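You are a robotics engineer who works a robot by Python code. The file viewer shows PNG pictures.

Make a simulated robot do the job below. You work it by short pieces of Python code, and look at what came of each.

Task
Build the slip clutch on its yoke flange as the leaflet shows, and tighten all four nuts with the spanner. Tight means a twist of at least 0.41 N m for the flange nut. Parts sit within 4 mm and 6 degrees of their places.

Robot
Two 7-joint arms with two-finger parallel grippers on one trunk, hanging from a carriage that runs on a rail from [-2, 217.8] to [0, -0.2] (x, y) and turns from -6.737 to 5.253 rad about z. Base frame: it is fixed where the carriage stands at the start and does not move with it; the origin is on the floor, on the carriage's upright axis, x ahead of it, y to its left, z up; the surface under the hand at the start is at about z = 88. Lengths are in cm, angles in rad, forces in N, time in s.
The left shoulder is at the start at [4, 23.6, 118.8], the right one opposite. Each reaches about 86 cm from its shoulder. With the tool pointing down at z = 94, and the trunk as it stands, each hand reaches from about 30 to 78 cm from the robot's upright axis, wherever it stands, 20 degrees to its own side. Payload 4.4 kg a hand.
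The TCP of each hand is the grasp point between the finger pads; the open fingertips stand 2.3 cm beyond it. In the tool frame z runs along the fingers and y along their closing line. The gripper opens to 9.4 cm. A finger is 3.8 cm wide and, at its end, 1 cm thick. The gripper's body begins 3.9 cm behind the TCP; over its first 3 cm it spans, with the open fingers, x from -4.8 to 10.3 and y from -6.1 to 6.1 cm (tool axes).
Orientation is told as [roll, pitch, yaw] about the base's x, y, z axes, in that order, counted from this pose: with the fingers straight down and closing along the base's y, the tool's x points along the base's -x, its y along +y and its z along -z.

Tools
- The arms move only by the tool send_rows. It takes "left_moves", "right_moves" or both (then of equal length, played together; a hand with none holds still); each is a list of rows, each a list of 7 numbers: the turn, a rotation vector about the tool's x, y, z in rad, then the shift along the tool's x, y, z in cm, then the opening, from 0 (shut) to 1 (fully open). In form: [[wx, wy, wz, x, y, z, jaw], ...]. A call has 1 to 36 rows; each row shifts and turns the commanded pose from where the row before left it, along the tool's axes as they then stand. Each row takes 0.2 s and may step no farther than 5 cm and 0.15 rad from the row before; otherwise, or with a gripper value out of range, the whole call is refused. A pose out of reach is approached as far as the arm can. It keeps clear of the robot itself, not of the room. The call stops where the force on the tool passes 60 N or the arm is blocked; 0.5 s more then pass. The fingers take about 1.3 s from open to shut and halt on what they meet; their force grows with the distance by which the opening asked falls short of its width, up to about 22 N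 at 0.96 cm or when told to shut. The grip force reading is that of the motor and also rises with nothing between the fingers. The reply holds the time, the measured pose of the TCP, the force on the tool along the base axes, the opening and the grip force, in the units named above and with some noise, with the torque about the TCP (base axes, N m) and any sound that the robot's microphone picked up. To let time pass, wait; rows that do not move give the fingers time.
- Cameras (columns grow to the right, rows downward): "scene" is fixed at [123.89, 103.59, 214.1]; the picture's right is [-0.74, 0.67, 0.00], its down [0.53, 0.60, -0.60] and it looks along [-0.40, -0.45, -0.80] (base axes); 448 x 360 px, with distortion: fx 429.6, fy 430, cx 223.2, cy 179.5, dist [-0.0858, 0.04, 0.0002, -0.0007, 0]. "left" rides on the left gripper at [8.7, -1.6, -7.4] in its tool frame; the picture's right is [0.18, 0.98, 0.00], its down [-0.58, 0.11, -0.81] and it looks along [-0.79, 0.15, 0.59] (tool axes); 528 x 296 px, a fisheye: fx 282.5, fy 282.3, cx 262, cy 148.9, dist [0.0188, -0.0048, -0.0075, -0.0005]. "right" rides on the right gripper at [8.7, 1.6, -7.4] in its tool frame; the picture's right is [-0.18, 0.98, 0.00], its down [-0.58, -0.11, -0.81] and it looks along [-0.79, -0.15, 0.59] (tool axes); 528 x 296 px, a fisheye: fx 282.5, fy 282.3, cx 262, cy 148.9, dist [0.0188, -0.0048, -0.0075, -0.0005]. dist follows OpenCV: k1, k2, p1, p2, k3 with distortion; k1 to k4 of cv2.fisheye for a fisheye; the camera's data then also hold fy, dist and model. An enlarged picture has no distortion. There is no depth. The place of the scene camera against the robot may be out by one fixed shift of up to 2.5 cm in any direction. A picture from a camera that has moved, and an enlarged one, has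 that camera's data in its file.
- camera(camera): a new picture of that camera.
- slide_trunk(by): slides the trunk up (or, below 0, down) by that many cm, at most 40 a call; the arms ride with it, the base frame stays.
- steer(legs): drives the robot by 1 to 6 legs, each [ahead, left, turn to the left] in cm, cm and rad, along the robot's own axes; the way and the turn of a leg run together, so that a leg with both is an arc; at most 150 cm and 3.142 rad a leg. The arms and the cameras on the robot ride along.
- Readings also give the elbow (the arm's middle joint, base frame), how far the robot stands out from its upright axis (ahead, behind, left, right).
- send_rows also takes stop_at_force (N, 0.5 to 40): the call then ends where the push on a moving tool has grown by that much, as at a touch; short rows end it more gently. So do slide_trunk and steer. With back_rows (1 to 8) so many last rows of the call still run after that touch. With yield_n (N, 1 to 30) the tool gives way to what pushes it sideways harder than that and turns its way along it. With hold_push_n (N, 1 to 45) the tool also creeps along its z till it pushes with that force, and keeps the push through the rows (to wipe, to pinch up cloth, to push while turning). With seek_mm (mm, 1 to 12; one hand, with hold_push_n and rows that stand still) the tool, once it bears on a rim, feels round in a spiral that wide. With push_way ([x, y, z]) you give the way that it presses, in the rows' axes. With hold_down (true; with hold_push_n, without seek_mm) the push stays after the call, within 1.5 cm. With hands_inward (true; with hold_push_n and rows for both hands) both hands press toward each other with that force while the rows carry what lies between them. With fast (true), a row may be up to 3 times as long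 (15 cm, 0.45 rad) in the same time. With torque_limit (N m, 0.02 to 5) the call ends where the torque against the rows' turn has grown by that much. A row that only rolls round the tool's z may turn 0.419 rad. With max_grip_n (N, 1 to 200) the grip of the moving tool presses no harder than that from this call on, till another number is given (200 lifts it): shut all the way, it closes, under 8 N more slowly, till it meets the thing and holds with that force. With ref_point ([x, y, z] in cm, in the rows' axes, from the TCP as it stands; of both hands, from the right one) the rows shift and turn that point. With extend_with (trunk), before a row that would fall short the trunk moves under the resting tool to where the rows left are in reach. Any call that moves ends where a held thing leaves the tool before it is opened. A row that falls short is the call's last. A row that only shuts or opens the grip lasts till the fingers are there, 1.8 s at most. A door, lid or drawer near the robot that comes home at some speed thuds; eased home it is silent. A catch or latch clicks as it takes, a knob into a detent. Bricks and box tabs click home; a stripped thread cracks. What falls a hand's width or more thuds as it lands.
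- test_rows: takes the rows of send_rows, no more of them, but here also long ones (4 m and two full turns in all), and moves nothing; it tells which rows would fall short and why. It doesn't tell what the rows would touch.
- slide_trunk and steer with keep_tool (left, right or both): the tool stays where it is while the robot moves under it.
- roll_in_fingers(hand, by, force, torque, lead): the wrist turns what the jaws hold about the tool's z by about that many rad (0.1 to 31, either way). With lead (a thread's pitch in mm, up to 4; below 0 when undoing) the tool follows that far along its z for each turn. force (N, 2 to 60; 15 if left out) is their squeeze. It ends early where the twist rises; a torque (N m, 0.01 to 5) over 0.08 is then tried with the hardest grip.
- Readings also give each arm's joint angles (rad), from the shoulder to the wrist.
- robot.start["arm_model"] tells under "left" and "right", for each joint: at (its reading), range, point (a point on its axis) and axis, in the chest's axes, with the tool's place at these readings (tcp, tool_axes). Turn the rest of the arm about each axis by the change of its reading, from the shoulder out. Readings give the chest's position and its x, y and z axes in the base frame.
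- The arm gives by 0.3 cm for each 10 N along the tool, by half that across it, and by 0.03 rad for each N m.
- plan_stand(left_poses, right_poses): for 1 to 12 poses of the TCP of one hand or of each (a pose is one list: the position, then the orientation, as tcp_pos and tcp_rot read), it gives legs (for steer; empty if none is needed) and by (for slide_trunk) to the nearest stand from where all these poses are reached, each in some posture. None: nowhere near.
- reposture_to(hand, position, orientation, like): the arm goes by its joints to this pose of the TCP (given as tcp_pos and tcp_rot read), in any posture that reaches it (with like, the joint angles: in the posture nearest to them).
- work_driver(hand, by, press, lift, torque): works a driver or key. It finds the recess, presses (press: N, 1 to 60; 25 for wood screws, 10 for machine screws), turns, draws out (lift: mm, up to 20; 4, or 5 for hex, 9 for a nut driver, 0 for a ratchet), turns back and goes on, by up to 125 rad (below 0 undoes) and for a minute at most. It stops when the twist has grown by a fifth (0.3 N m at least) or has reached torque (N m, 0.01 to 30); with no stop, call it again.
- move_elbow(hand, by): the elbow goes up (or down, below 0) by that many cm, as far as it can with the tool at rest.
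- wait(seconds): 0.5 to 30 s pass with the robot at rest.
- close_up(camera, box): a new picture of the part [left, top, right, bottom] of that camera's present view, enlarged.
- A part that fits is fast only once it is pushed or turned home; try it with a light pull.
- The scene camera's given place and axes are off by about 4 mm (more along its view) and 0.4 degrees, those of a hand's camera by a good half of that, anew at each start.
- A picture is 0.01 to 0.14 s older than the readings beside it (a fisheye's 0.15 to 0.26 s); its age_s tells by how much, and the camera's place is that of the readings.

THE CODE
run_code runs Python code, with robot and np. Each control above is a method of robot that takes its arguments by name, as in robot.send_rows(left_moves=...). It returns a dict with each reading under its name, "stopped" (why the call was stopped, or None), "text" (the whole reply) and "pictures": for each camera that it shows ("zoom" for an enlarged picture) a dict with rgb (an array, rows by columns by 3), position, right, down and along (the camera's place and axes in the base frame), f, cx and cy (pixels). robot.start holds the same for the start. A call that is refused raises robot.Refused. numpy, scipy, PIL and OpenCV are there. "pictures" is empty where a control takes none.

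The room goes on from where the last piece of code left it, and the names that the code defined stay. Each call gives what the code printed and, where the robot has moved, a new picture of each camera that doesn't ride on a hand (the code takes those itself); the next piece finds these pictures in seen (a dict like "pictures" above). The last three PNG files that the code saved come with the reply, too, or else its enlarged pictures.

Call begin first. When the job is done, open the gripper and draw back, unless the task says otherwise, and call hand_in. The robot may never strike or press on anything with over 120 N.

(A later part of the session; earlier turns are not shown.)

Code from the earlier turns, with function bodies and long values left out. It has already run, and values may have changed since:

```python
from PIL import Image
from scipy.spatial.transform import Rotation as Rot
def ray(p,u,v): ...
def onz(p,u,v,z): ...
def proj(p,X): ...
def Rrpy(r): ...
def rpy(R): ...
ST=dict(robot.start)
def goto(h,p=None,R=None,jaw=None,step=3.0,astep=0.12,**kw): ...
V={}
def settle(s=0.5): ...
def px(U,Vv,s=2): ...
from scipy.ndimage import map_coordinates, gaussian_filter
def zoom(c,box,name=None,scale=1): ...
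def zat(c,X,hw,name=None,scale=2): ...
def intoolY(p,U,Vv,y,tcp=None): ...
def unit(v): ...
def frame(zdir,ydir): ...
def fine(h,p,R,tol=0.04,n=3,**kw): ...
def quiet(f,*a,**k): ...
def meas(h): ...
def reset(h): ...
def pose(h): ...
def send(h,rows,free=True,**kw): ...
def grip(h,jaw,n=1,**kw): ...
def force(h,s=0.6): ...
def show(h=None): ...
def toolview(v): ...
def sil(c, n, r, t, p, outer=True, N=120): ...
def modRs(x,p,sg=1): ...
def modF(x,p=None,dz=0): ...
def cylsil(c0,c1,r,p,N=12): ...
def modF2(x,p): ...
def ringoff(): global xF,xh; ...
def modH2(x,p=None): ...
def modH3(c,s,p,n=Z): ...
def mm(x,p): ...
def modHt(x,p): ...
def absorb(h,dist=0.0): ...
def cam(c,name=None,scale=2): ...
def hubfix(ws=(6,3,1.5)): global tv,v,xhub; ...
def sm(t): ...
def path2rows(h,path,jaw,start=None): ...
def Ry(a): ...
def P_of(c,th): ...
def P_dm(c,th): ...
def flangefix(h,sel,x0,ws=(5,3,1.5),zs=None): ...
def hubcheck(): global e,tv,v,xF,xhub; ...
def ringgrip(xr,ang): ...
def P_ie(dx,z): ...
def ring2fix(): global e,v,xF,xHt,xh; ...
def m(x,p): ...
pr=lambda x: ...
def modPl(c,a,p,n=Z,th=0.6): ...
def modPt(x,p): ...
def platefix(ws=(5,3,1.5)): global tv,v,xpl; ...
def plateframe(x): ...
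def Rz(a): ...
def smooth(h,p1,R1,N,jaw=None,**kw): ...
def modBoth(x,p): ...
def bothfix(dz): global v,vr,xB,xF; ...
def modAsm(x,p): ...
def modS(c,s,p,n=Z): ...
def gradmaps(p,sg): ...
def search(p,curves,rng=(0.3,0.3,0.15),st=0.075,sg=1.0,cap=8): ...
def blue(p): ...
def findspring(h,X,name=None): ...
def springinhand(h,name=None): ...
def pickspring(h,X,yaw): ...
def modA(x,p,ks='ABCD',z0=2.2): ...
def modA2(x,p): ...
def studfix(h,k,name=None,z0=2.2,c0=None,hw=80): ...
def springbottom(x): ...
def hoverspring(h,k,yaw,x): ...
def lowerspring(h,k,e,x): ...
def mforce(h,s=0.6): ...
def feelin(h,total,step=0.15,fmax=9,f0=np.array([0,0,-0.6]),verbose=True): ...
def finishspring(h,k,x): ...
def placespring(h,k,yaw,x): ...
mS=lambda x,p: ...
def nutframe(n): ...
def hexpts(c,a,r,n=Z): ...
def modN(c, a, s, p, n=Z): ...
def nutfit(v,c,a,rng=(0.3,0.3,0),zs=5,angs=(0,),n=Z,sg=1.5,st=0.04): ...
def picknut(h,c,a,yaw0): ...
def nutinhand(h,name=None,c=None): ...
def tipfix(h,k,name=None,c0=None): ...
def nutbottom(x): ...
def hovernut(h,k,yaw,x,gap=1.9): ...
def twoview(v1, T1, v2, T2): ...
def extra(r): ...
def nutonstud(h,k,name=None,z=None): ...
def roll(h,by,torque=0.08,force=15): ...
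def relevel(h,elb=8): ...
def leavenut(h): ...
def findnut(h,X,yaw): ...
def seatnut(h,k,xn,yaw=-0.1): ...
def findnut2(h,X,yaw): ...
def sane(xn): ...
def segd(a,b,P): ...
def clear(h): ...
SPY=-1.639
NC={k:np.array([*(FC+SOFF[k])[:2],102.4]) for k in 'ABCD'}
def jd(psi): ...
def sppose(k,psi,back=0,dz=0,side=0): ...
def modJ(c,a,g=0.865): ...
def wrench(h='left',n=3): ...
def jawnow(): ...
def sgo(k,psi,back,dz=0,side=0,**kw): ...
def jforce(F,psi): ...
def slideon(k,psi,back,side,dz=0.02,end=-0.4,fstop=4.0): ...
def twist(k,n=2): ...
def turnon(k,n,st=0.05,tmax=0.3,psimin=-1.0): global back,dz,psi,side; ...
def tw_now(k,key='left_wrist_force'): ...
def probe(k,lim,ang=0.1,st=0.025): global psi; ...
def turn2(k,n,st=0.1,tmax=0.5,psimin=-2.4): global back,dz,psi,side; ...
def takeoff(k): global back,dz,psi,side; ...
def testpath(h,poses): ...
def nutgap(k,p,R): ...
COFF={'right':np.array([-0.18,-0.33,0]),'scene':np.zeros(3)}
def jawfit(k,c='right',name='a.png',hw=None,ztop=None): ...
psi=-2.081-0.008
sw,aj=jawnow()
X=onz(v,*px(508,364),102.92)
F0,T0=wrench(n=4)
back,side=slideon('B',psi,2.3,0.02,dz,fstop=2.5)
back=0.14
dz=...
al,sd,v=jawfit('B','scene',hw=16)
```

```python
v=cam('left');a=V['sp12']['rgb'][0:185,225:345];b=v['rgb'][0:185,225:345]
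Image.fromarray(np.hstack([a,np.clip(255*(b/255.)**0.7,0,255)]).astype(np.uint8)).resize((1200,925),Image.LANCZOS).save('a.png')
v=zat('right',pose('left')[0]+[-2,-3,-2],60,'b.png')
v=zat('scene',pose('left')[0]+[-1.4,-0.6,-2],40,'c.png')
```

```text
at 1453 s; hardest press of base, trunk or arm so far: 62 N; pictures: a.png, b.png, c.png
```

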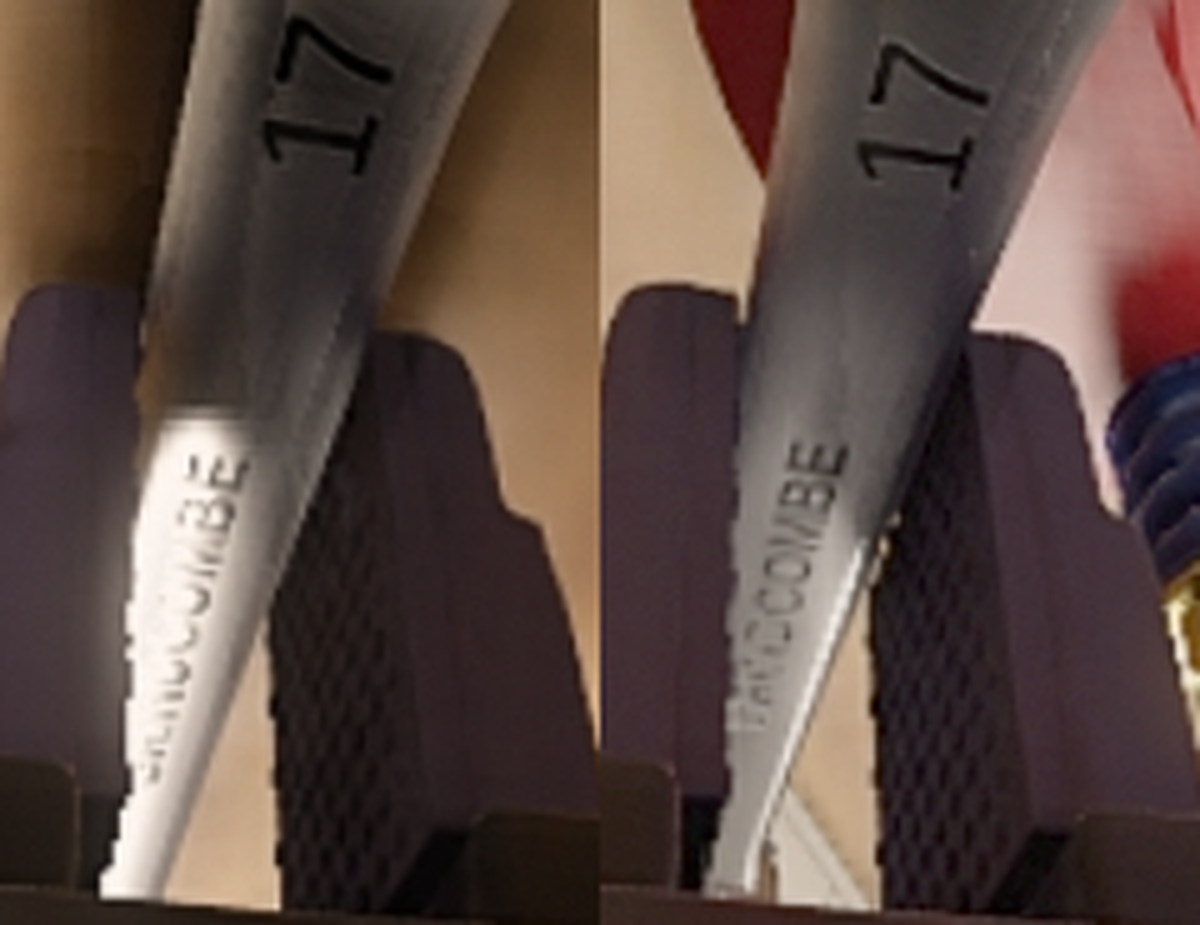

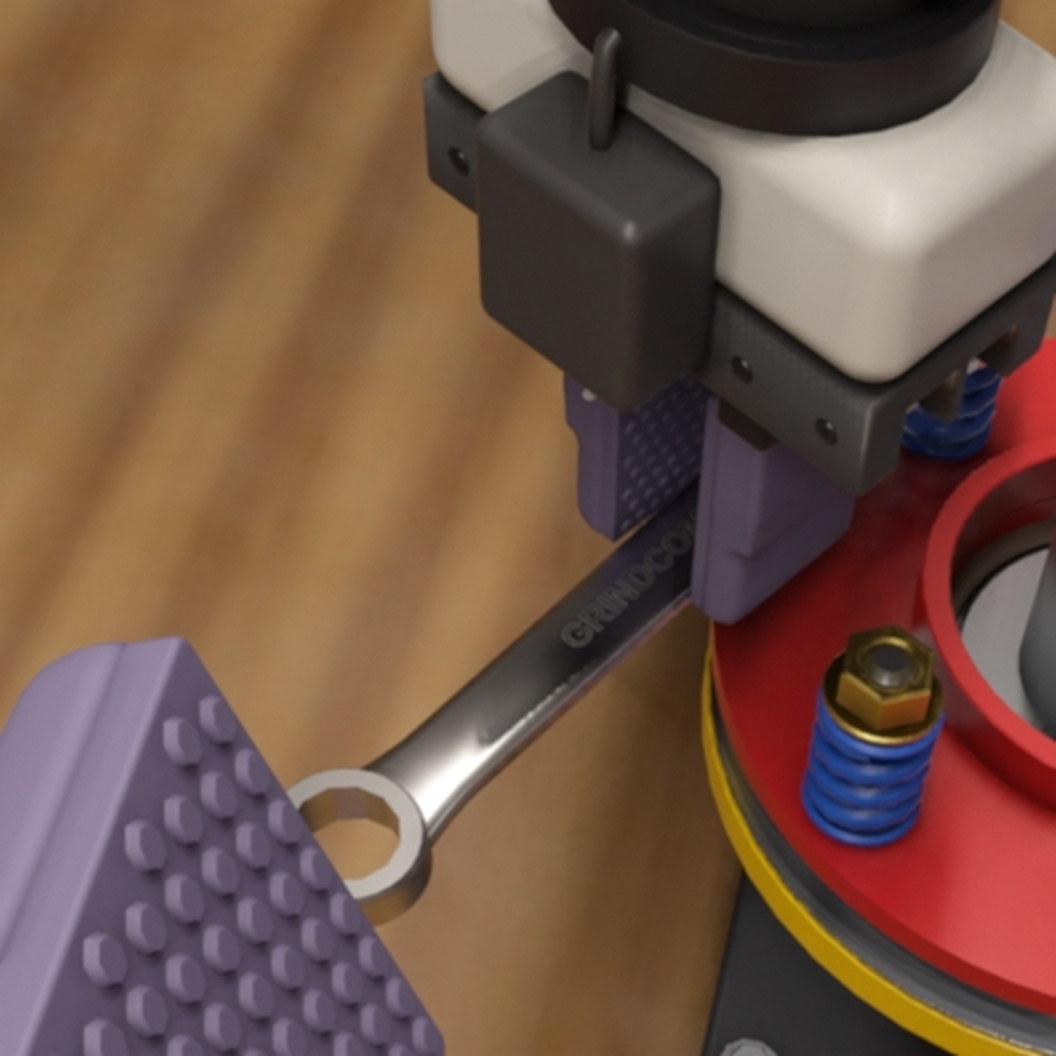

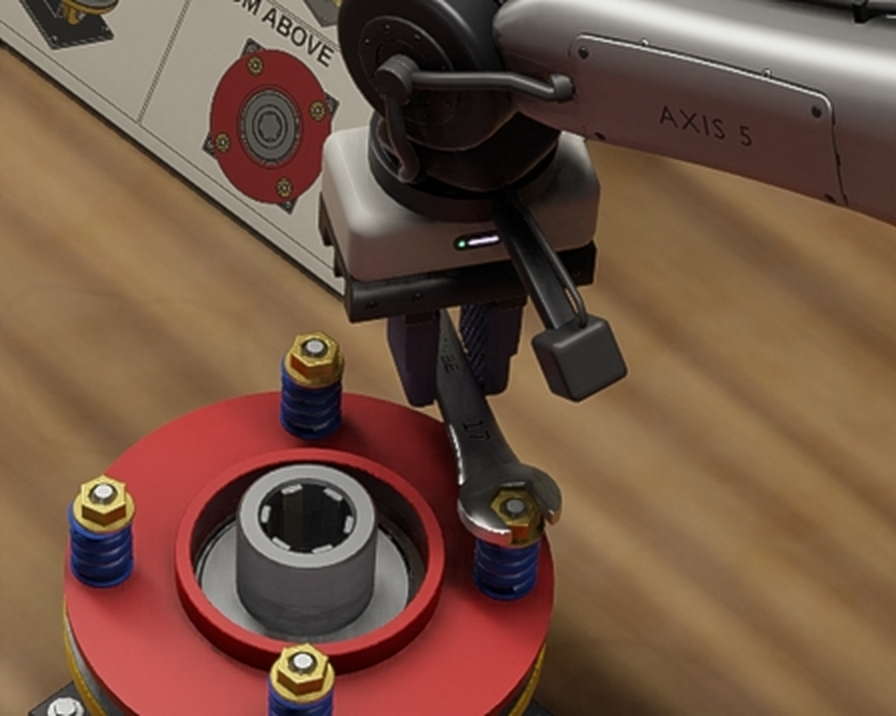

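```python
def bandp(rgb):
    g=np.log(rgb.astype(float).mean(2)+12);b=gaussian_filter(g,0.7)-gaussian_filter(g,2.2);return b/np.sqrt(gaussian_filter(b*b,5)+0.004**2)
_gx=np.concatenate([np.arange(-4.9,0.7,0.06),np.arange(3.2,5.4,0.04)]);_gy=np.arange(-0.42,0.43,0.06)
TXT=np.array([[x_,y_,1.73] for x_ in _gx for y_ in _gy])
def samp(tv,B,P):
    uv=proj(tv,P);return map_coordinates(B,[uv[:,1],uv[:,0]],order=1,mode='constant')
_tv=toolview(V['sp12']);REFT=samp(_tv,bandp(V['sp12']['rgb']),TXT)
PIV=np.array([1.6,0,1.96])
def sp_xf(P,x): return (P-PIV)@(Rot.from_rotvec([0,x[0],0])*Rot.from_rotvec([0,0,x[3]])).as_matrix().T+PIV+[x[1],x[2],0]
from scipy.optimize import minimize
def sptilt(v=None,verbose=True):
    if v is None: v=cam('left')
    tv=toolview(v);B=bandp(v['rgb'])
    def sc(x): s_=samp(tv,B,sp_xf(TXT,x));return -np.corrcoef(s_,REFT)[0,1]
    best=min(((sc([a,b,c,0]),(a,b,c,0)) for a in np.arange(-0.1,0.201,0.02) for b in np.arange(-0.3,0.31,0.1) for c in (-0.05,0,0.05)))
    x0=np.array(best[1]);s_=minimize(sc,x0,method='Nelder-Mead',options=dict(initial_simplex=np.vstack([x0,x0+np.diag([0.015,0.06,0.04,0.01])]),xatol=1e-3,fatol=1e-4))
    x=s_.x;seat=sp_xf(np.array([[8.45,-0.25,1.96]]),x)[0]
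    if verbose: print('spanner tilt(head up) %.3f slip %.2f dy %.2f yaw %.3f ncc %.2f'%(*x,-s_.fun),'seat',seat.round(2))
    return x,seat,-s_.fun
sptilt(V['sp11']);sptilt();sptilt()
pl,Rl=pose('left');print(pl)
```

```text
spanner tilt(head up) 0.000 slip 0.00 dy 0.00 yaw 0.000 ncc 1.00 seat [ 8.45 -0.25  1.96]
spanner tilt(head up) 0.032 slip -0.13 dy -0.00 yaw -0.004 ncc 0.70 seat [ 8.32 -0.28  1.74]
spanner tilt(head up) 0.032 slip -0.13 dy -0.00 yaw -0.004 ncc 0.70 seat [ 8.32 -0.28  1.74]
[ 50.195  35.215 103.99 ]
at 1453 s; hardest press of base, trunk or arm so far: 62 N; pictures: none, as the robot has not moved
```

```python
v=cam('left');tv=toolview(v);B=bandp(v['rgb']);m1=TXT[:,0]<1;m2=~m1
for a in np.arange(0,0.16,0.02):
    print('%.2f'%a,[ (round(np.corrcoef(samp(tv,B,sp_xf(TXT[m1],[a,b,0,0])),REFT[m1])[0,1],2).item(),round(np.corrcoef(samp(tv,B,sp_xf(TXT[m2],[a,b,0,0])),REFT[m2])[0,1],2).item()) for b in (-0.15,-0.1,-0.05,0,0.05,0.1)])
z=zoom('left',[195,0,365,170],'a.png',2)
v=zat('right',pose('left')[0]+[-4.5,-8,-2.3],30,'b.png');V['tail']=v
```

```text
0.00 [(0.51, 0.77), (0.57, 0.21), (0.62, -0.12), (0.63, -0.04), (0.62, 0.06), (0.61, 0.03)]
0.02 [(0.58, 0.9), (0.61, 0.57), (0.61, 0.01), (0.6, -0.1), (0.58, 0.03), (0.58, 0.06)]
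0.04 [(0.58, 0.72), (0.59, 0.84), (0.57, 0.31), (0.56, -0.1), (0.56, -0.05), (0.57, 0.07)]
0.06 [(0.56, 0.31), (0.55, 0.84), (0.54, 0.65), (0.54, 0.07), (0.56, -0.14), (0.6, -0.0)]
0.08 [(0.53, -0.05), (0.53, 0.5), (0.53, 0.82), (0.56, 0.39), (0.61, -0.1), (0.65, -0.12)]
0.10 [(0.52, -0.19), (0.53, 0.05), (0.55, 0.62), (0.6, 0.67), (0.66, 0.12), (0.68, -0.19)]
0.12 [(0.5, -0.13), (0.52, -0.23), (0.57, 0.16), (0.65, 0.64), (0.69, 0.44), (0.64, -0.1)]
0.14 [(0.49, -0.05), (0.53, -0.22), (0.6, -0.22), (0.64, 0.26), (0.6, 0.58), (0.5, 0.19)]
at 1453 s; hardest press of base, trunk or arm so far: 62 N; pictures: a.png, b.png
```

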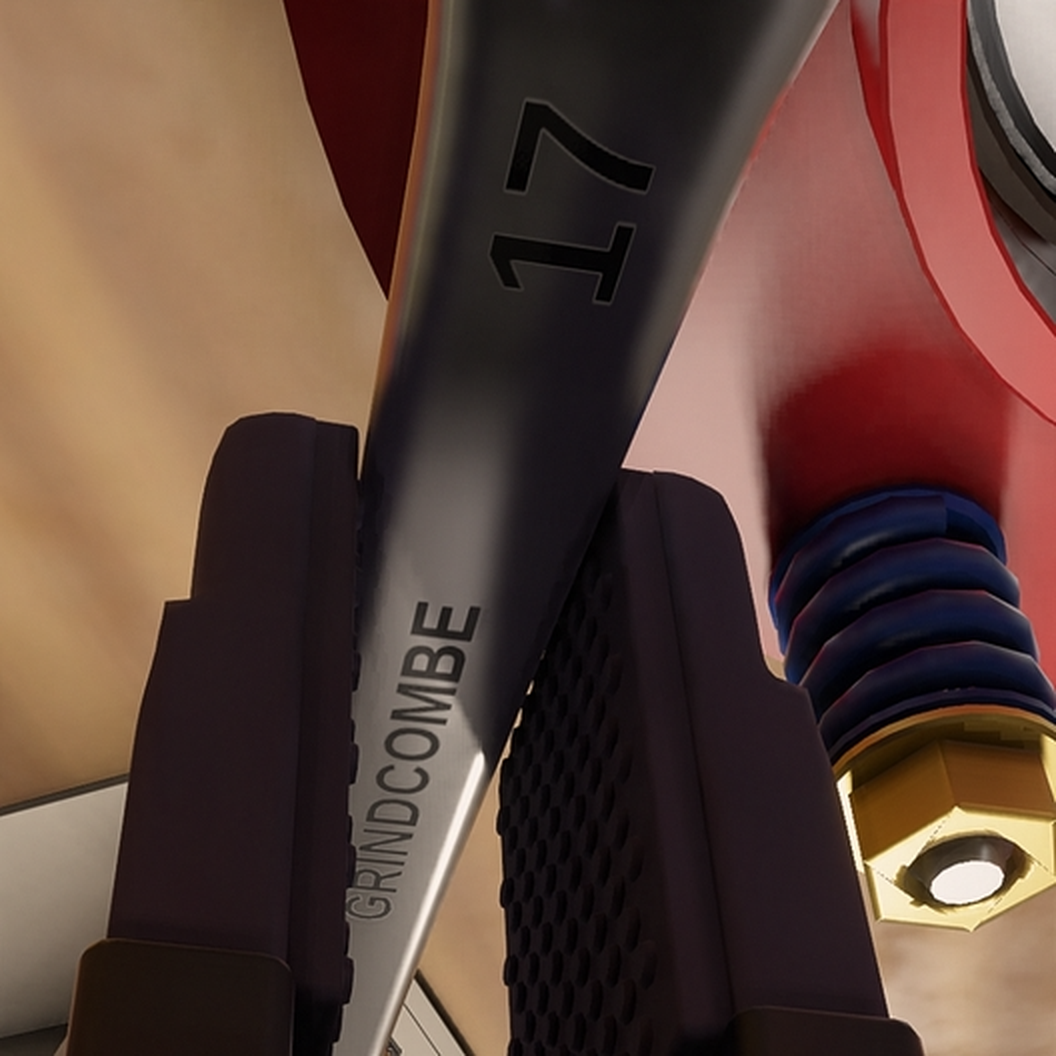

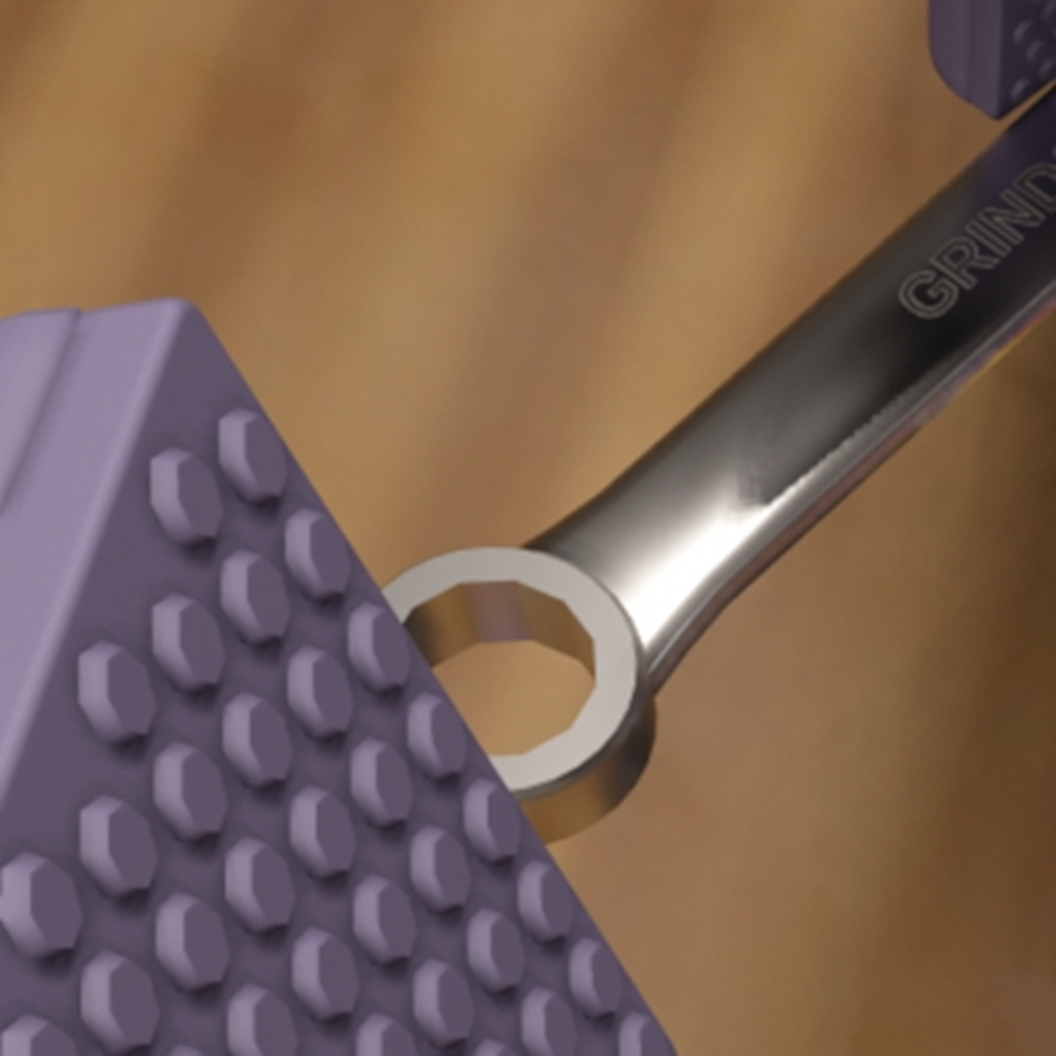

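```python
def bandz(rgb,s):
    g=np.log(rgb.astype(float).mean(2)+12);b=gaussian_filter(g,s)-gaussian_filter(g,3.2*s);return b/np.sqrt(gaussian_filter(b*b,7*s)+0.004**2)
_gx=np.concatenate([np.arange(-4.2,0.7,0.04),np.arange(3.2,5.4,0.04)]);_gy=np.arange(-0.44,0.45,0.04)
TXT=np.array([[x_,y_,1.73] for x_ in _gx for y_ in _gy])
_p=np.array([49.22,7.19,90.32]);_R=Rrpy([0,0,SPY]);REFT=samp(V['sp8'],bandz(V['sp8']['rgb'],1.2),TXT@_R.T+_p);M1=TXT[:,0]<1
def sptilt(verbose=True,name=None):
    v=zoom('left',[195,0,365,170],name,2);tv=toolview(v);B=bandz(v['rgb'],1.6)
    def sc(x):
        s_=samp(tv,B,sp_xf(TXT,x));return -(np.corrcoef(s_[M1],REFT[M1])[0,1]+np.corrcoef(s_[~M1],REFT[~M1])[0,1])/2
    c_=sorted((sc([a,b,c,0]),(a,b,c,0)) for a in np.arange(-0.08,0.181,0.02) for b in np.arange(-0.35,0.36,0.07) for c in (-0.1,0,0.1))
    S_=[minimize(sc,x0,method='Nelder-Mead',options=dict(initial_simplex=np.vstack([x0,np.array(x0)+np.diag([0.015,0.06,0.04,0.01])]),xatol=1e-3,fatol=1e-4)) for _,x0 in c_[:4]]
    s_=min(S_,key=lambda s:s.fun);x=s_.x;seat=sp_xf(np.array([[8.45,-0.25,1.96]]),x)[0]
    if verbose: print('spanner tilt(head up) %.3f slip %.2f dy %.2f yaw %.3f ncc %.2f'%(*x,-s_.fun),'seat',seat.round(2))
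    return x,seat,-s_.fun
sptilt()
pl,Rl=pose('left');o,d=ray(V['tail'],*px(498,668));o=o-COFF['right']
for zz in (101.2,101.6,102.0,102.4,102.8):
    X=o+d*(zz-o[2])/d[2];print(zz,(Rl.T@(X-pl)).round(2))
```

```text
spanner tilt(head up) 0.116 slip -0.12 dy 0.03 yaw -0.016 ncc 0.60 seat [ 8.28 -0.33  1.17]
101.2 [-9.88  0.32  2.79]
101.6 [-10.06   0.54   2.39]
102.0 [-10.23   0.76   1.99]
102.4 [-10.41   0.99   1.59]
102.8 [-10.59   1.21   1.19]
at 1453 s; hardest press of base, trunk or arm so far: 62 N; pictures: 2205_zoom.png
```

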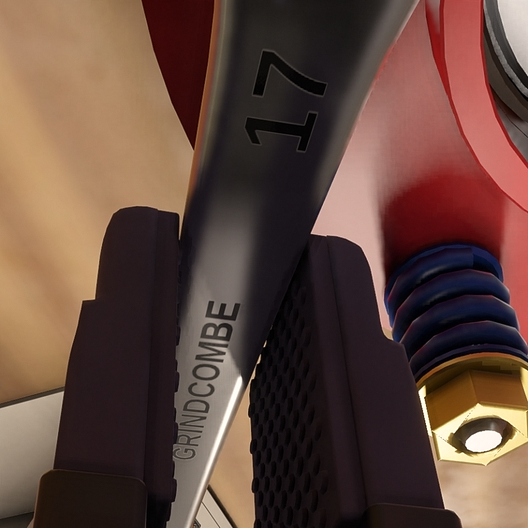

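```python
back=0.0;side=0.05;sgo('B',psi,back,dz,side,free=False);t,F,Tq=twist('B',1);print(np.round(jforce(F,psi),1))
for i in range(5):
    dz+=0.16;sgo('B',psi,back,dz,side,free=False);t,F,Tq=twist('B',1);print('dz %.2f'%dz,np.round(jforce(F,psi),1),ST['left_tcp_pos']);x,seat,_=sptilt(name='b.png')
    print('   head z %.2f'%(ST['left_tcp_pos'][2]-seat[2]))
    if x[0]<0.01 or ST['left_tcp_pos'][2]-seat[2]>102.95: break
v=zat('scene',NC['B']+COFF['scene']+[0,-1,0],16,'a.png')
```

```text
[-2.6 -0.1 -0.9]
dz -0.21 [-2.9 -0.6 -1.1] [50.14, 35.2, 104.18]
spanner tilt(head up) 0.109 slip -0.12 dy 0.03 yaw -0.012 ncc 0.60 seat [ 8.29 -0.3   1.22]
   head z 102.96
at 1455 s; hardest press of base, trunk or arm so far: 62 N; pictures: scene, b.png, a.png
```

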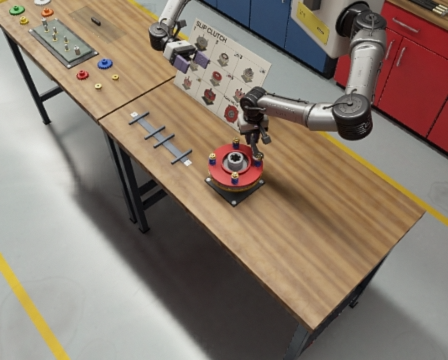

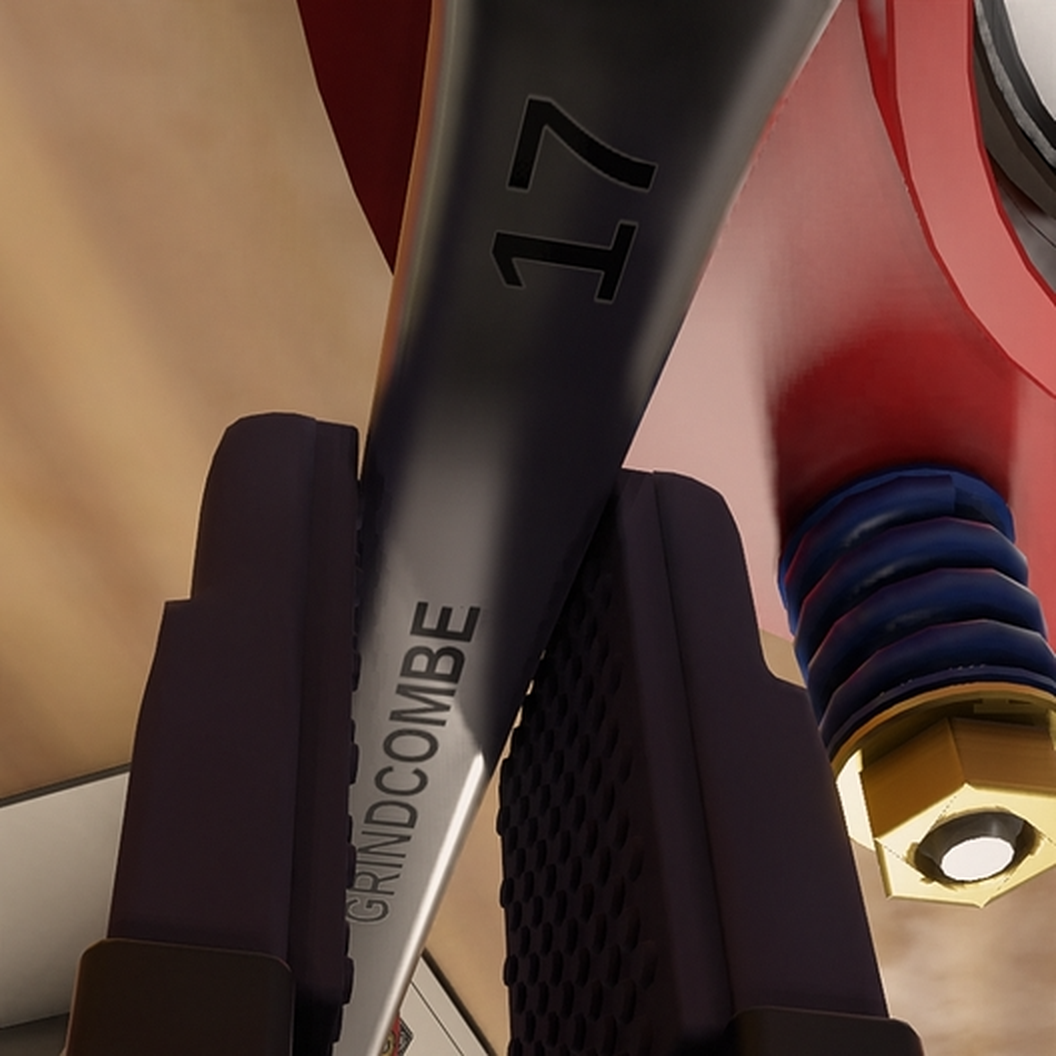

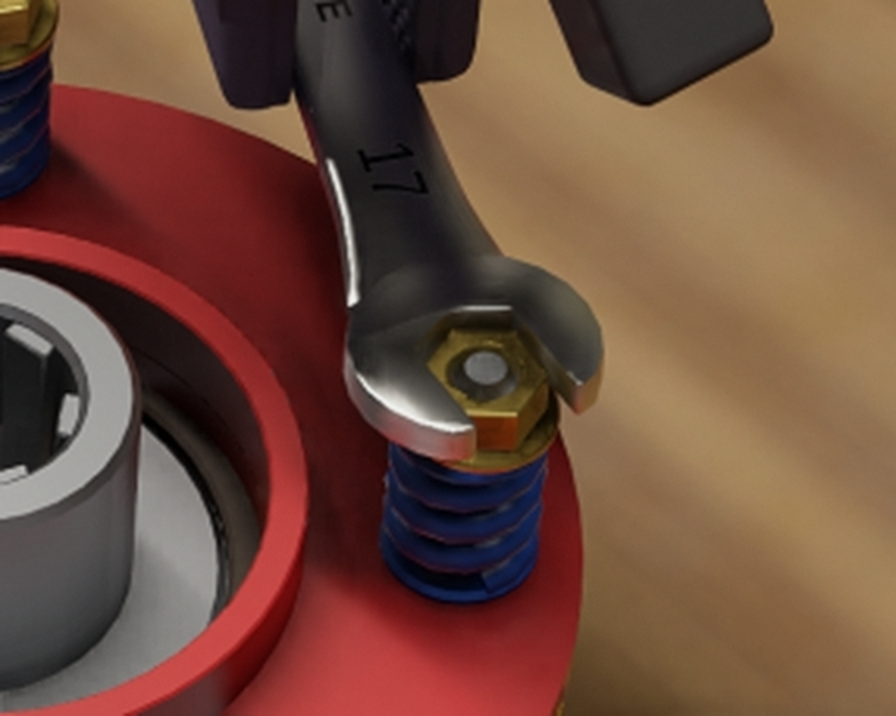

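```python
for b in (0.4,1.0,1.8,2.6): sgo('B',psi,b,dz,side,free=False)
sptilt(name='a.png')
pl,Rl=pose('left')
smooth('left',pl+[-2,0.3,2.5],Rl,10);smooth('left',[42,38,107],Rl,14);smooth('left',[44,56,104],Rl,26);show('left');clear('left');sptilt(name='a.png')
smooth('left',[44,56,94],Rl,20);settle();show('left');clear('left');sptilt(name='a.png')
Fh,Th=wrench(n=24);print(Fh,Th,Rl.T@Th)
v=cam('left','b.png')
```

```text
spanner tilt(head up) 0.113 slip -0.11 dy 0.03 yaw -0.008 ncc 0.62 seat [ 8.29 -0.28  1.19]
left pos [ 44.04  56.02 104.  ] cmd [ 44.02  56.01 104.  ] rot [ 0.    -0.004 -2.091] F [-0.2, -0.5, -1.7] T [0.02, -0.01, 0.01] w 1.79 gf 21.9 
    q [1.426, 1.517, -1.876, 2.199, 1.292, -1.213, -1.059] elb [25.91, 80.56, 132.42] t 1469.1 chestz 134.03 
left clearance to leaflet: upper 35.5 fore 40.3 hand 36.8 cam 47.5
spanner tilt(head up) 0.114 slip -0.11 dy 0.03 yaw -0.008 ncc 0.62 seat [ 8.29 -0.28  1.18]
left pos [44.01 56.14 94.05] cmd [44.   56.06 94.02] rot [ 0.001 -0.004 -2.091] F [0.3, 0.2, -1.5] T [-0.01, 0.02, 0.0] w 1.79 gf 22.5 
    q [1.384, 1.375, -2.117, 2.047, 1.148, -0.955, -0.976] elb [30.18, 78.01, 130.17] t 1473.9 chestz 133.49 
left clearance to leaflet: upper 35.3 fore 38.1 hand 35.6 cam 45.7
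spanner tilt(head up) 0.115 slip -0.11 dy 0.03 yaw -0.008 ncc 0.62 seat [ 8.29 -0.28  1.17]
[-0.038  0.083 -1.304] [0.004 0.015 0.01 ] [ 0.015 -0.004 -0.01 ]
at 1486 s; hardest press of base, trunk or arm so far: 62 N; pictures: scene, a.png, b.png
```

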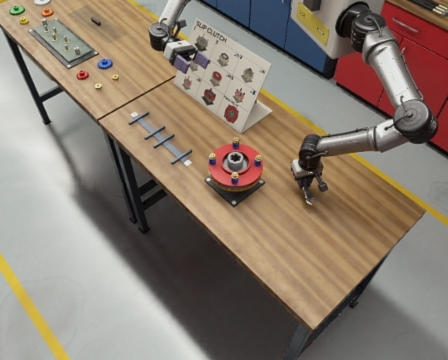

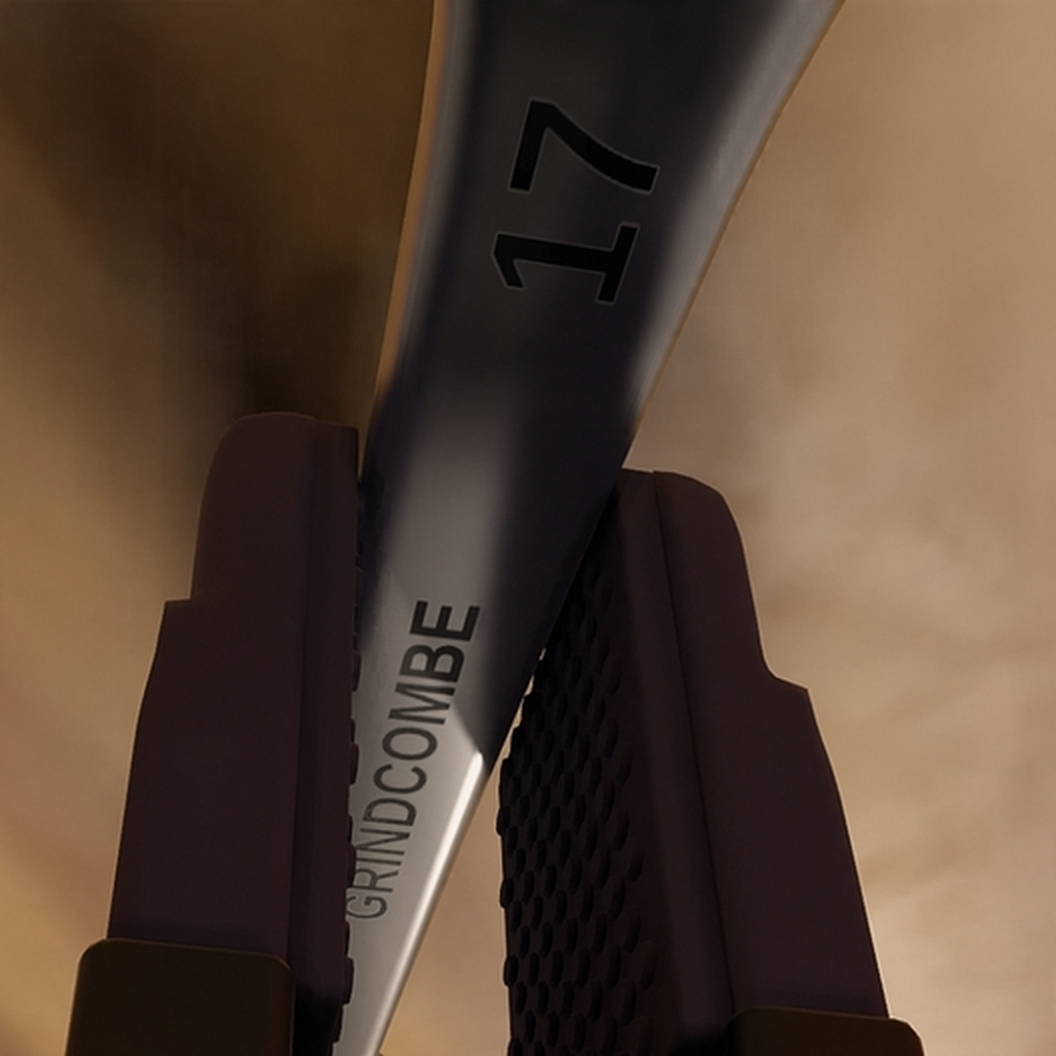

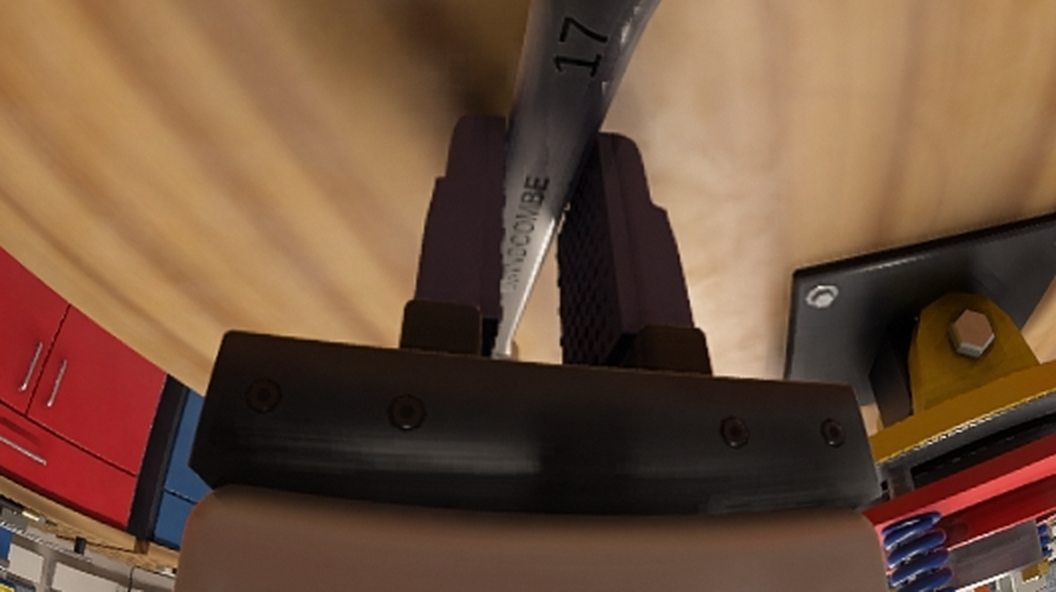

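```python
pl,Rl=pose('left');Rl=Rrpy([0,0,rpy(Rl)[2]])
smooth('left',[44,56,92.0],Rl,8);settle()
for zz in (91.6,91.2,90.9,90.7,90.55,90.45,90.35,90.25,90.15):
    goto('left',[44,56,zz],Rl,step=0.2,free=False);F=mforce('left');print(zz,F,ST['left_tcp_pos'],ST['left_width'])
    if F[2]>0.8: break
sptilt(name='a.png')
```

```text
91.6 [-0.19 -0.23 -0.97] [43.96, 55.94, 91.68] 1.79
91.2 [ 0.06  0.05 -1.11] [44.03, 55.87, 91.11] 1.79
90.9 [ 0.22  0.26 -0.93] [43.99, 55.86, 90.92] 1.79
90.7 [ 0.    0.13 -1.07] [43.9, 55.95, 90.73] 1.79
90.55 [-0.21 -0.02 -0.88] [43.96, 55.86, 90.53] 1.79
90.45 [ 0.06  0.33 -0.91] [43.99, 55.86, 90.51] 1.79
90.35 [-0.11  0.01  1.54] [44.0, 55.83, 90.45] 1.79
spanner tilt(head up) -0.006 slip -0.11 dy 0.03 yaw -0.009 ncc 0.65 seat [ 8.34 -0.28  2.  ]
at 1497 s; hardest press of base, trunk or arm so far: 62 N; pictures: scene, a.png
```

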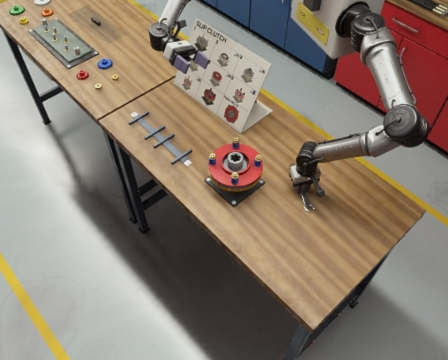

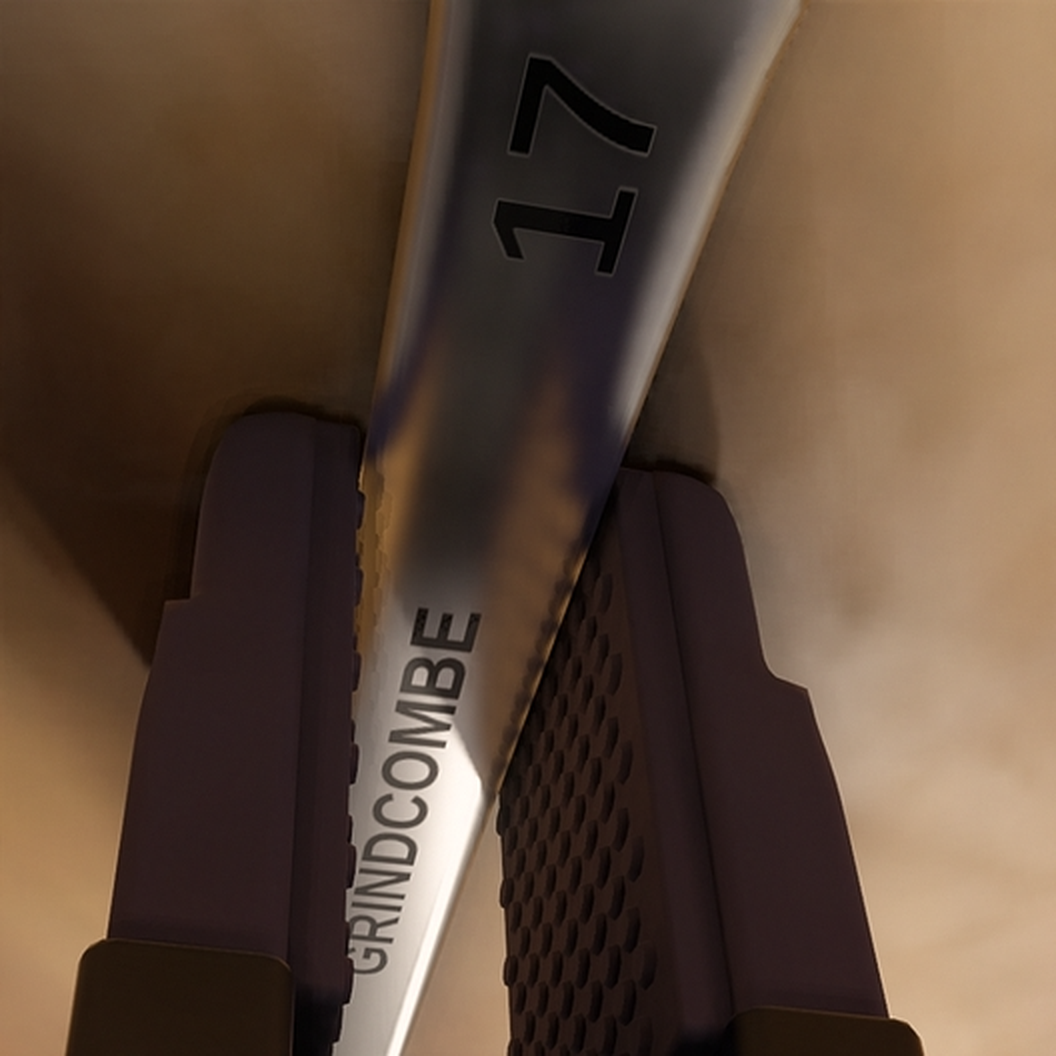

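```python
grip('left',0.31);settle();pl,Rl=pose('left');goto('left',pl+[0,0,0.4],free=False)
Fb,Tb=wrench(n=24);print(Fb,Tb);Fd=Rl.T@(Fh-Fb);Td=Rl.T@(Th-Tb);print('weight',Fd,'COM x',-Td[1]/Fd[2]*100)
V['sp13']=zoom('left',[195,0,365,170],'a.png',2);PL13=pose('left')[0].copy()
```

```text
[0.083 0.06  0.042] [-0.009 -0.003 -0.003]
weight [-0.04  -0.117  1.346] COM x -0.19963687751602893
at 1512 s; hardest press of base, trunk or arm so far: 62 N; pictures: scene, a.png
```

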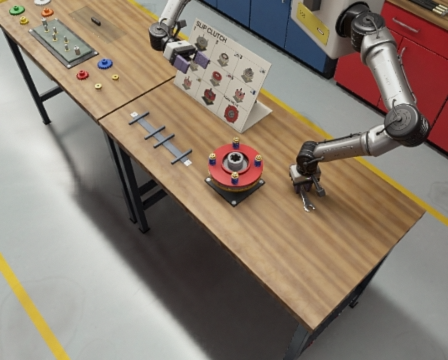

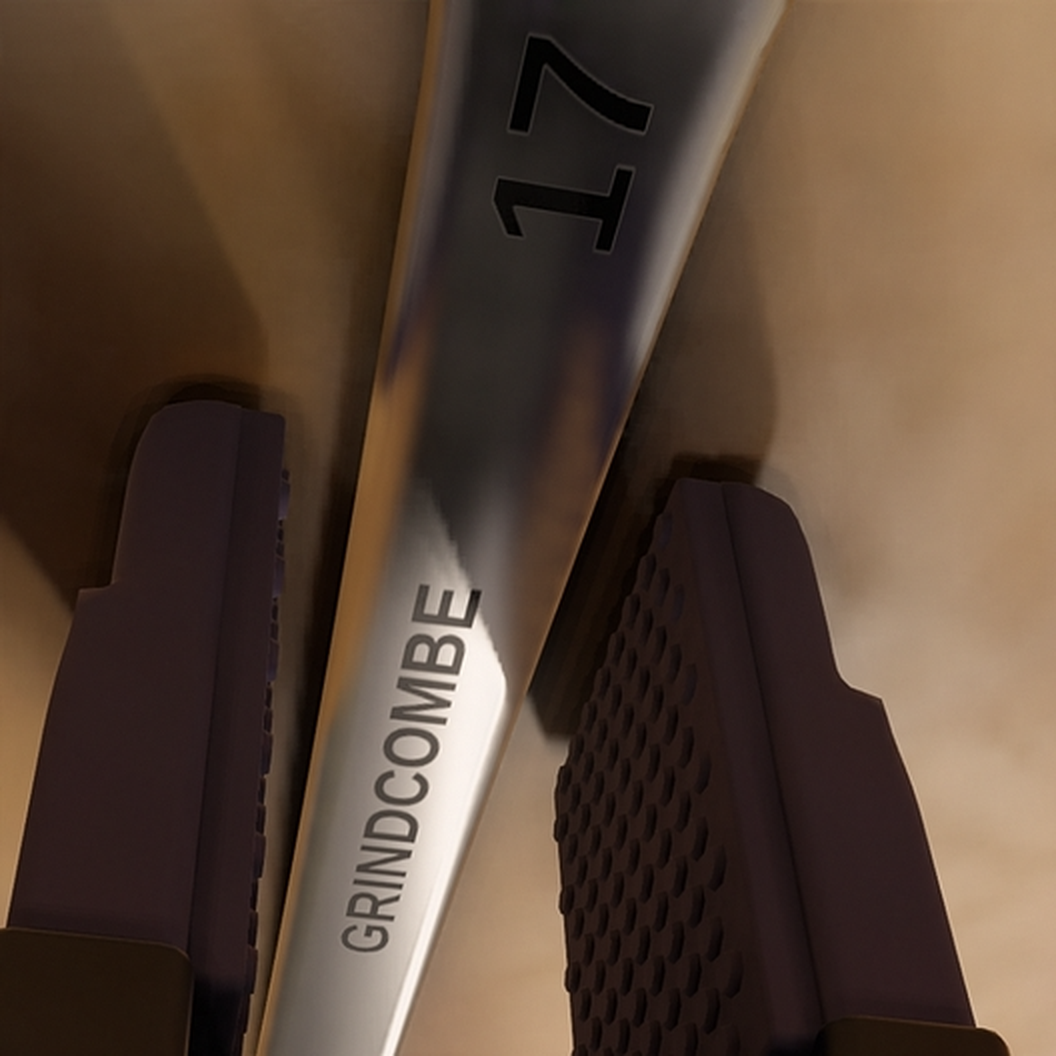

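```python
pl,Rl=pose('left');pg=pl+Rl@np.array([-1.6,0,0]);goto('left',pg,step=0.4);settle()
for i in range(10):
    pl,_=pose('left');goto('left',pl+[0,0,-0.1],free=False);F=mforce('left');print(np.round(pose('left')[0][2],2),F,ST['left_tcp_pos'])
    if F[2]>1.5: break
pl,_=pose('left');goto('left',pl+[0,0,0.08],free=False);print(mforce('left'),ST['left_tcp_pos'])
grip('left',0.23);send('left',[[0,0,0,0,0,0,0.0]],free=False);print(mforce('left',1.0));show('left')
V['sp14']=zoom('left',[195,0,365,170],'a.png',2);GR2=pose('left')[0].copy()
# measure the shift against the bench reference
tv=toolview(V['sp14']);B=bandz(V['sp14']['rgb'],1.6)
sc=[(np.corrcoef(samp(tv,B,sp_xf(TXT[M1],[-0.006,b,0.03,-0.009])),REFT[M1])[0,1],b) for b in np.arange(1.0,2.0,0.02)];print(max(sc))
SH=max(sc)[1]+0.11
pl,_=pose('left');smooth('left',pl+[0,0,3],Rl,10);print(mforce('left',1.5));V['sp15']=zoom('left',[195,0,365,170],'b.png',2);print(SH)
```

```text
90.67 [ 0.04 -0.02 -0.36] [43.24, 54.5, 90.59]
90.57 [-0.15  0.46  0.2 ] [43.11, 54.52, 90.7]
90.47 [ 0.06  0.15 -0.12] [43.2, 54.39, 90.55]
90.37 [ 0.09  0.   -0.17] [43.05, 54.37, 90.44]
90.27 [0.02 0.13 0.47] [43.23, 54.56, 90.3]
90.17 [-0.36  0.12  2.73] [43.24, 54.56, 90.3]
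[-0.24  0.29  3.  ] [43.24, 54.56, 90.3]
[0.21 0.36 0.19]
left pos [43.06 54.39 90.33] cmd [43.23 54.58 90.25] rot [ 0.     0.004 -2.09 ] F [-0.5, 0.2, -0.7] T [0.05, -0.06, -0.01] w 1.7 gf 22.5 
    q [1.285, 1.285, -2.121, 2.005, 1.056, -0.892, -0.86] elb [32.27, 76.5, 128.34] t 1523.2 chestz 133.49 
(np.float64(0.6705457894668861), np.float64(1.3600000000000003))
[-0.03  0.02 -1.29]
1.4700000000000004
at 1527 s; hardest press of base, trunk or arm so far: 62 N; pictures: scene, a.png, b.png
```

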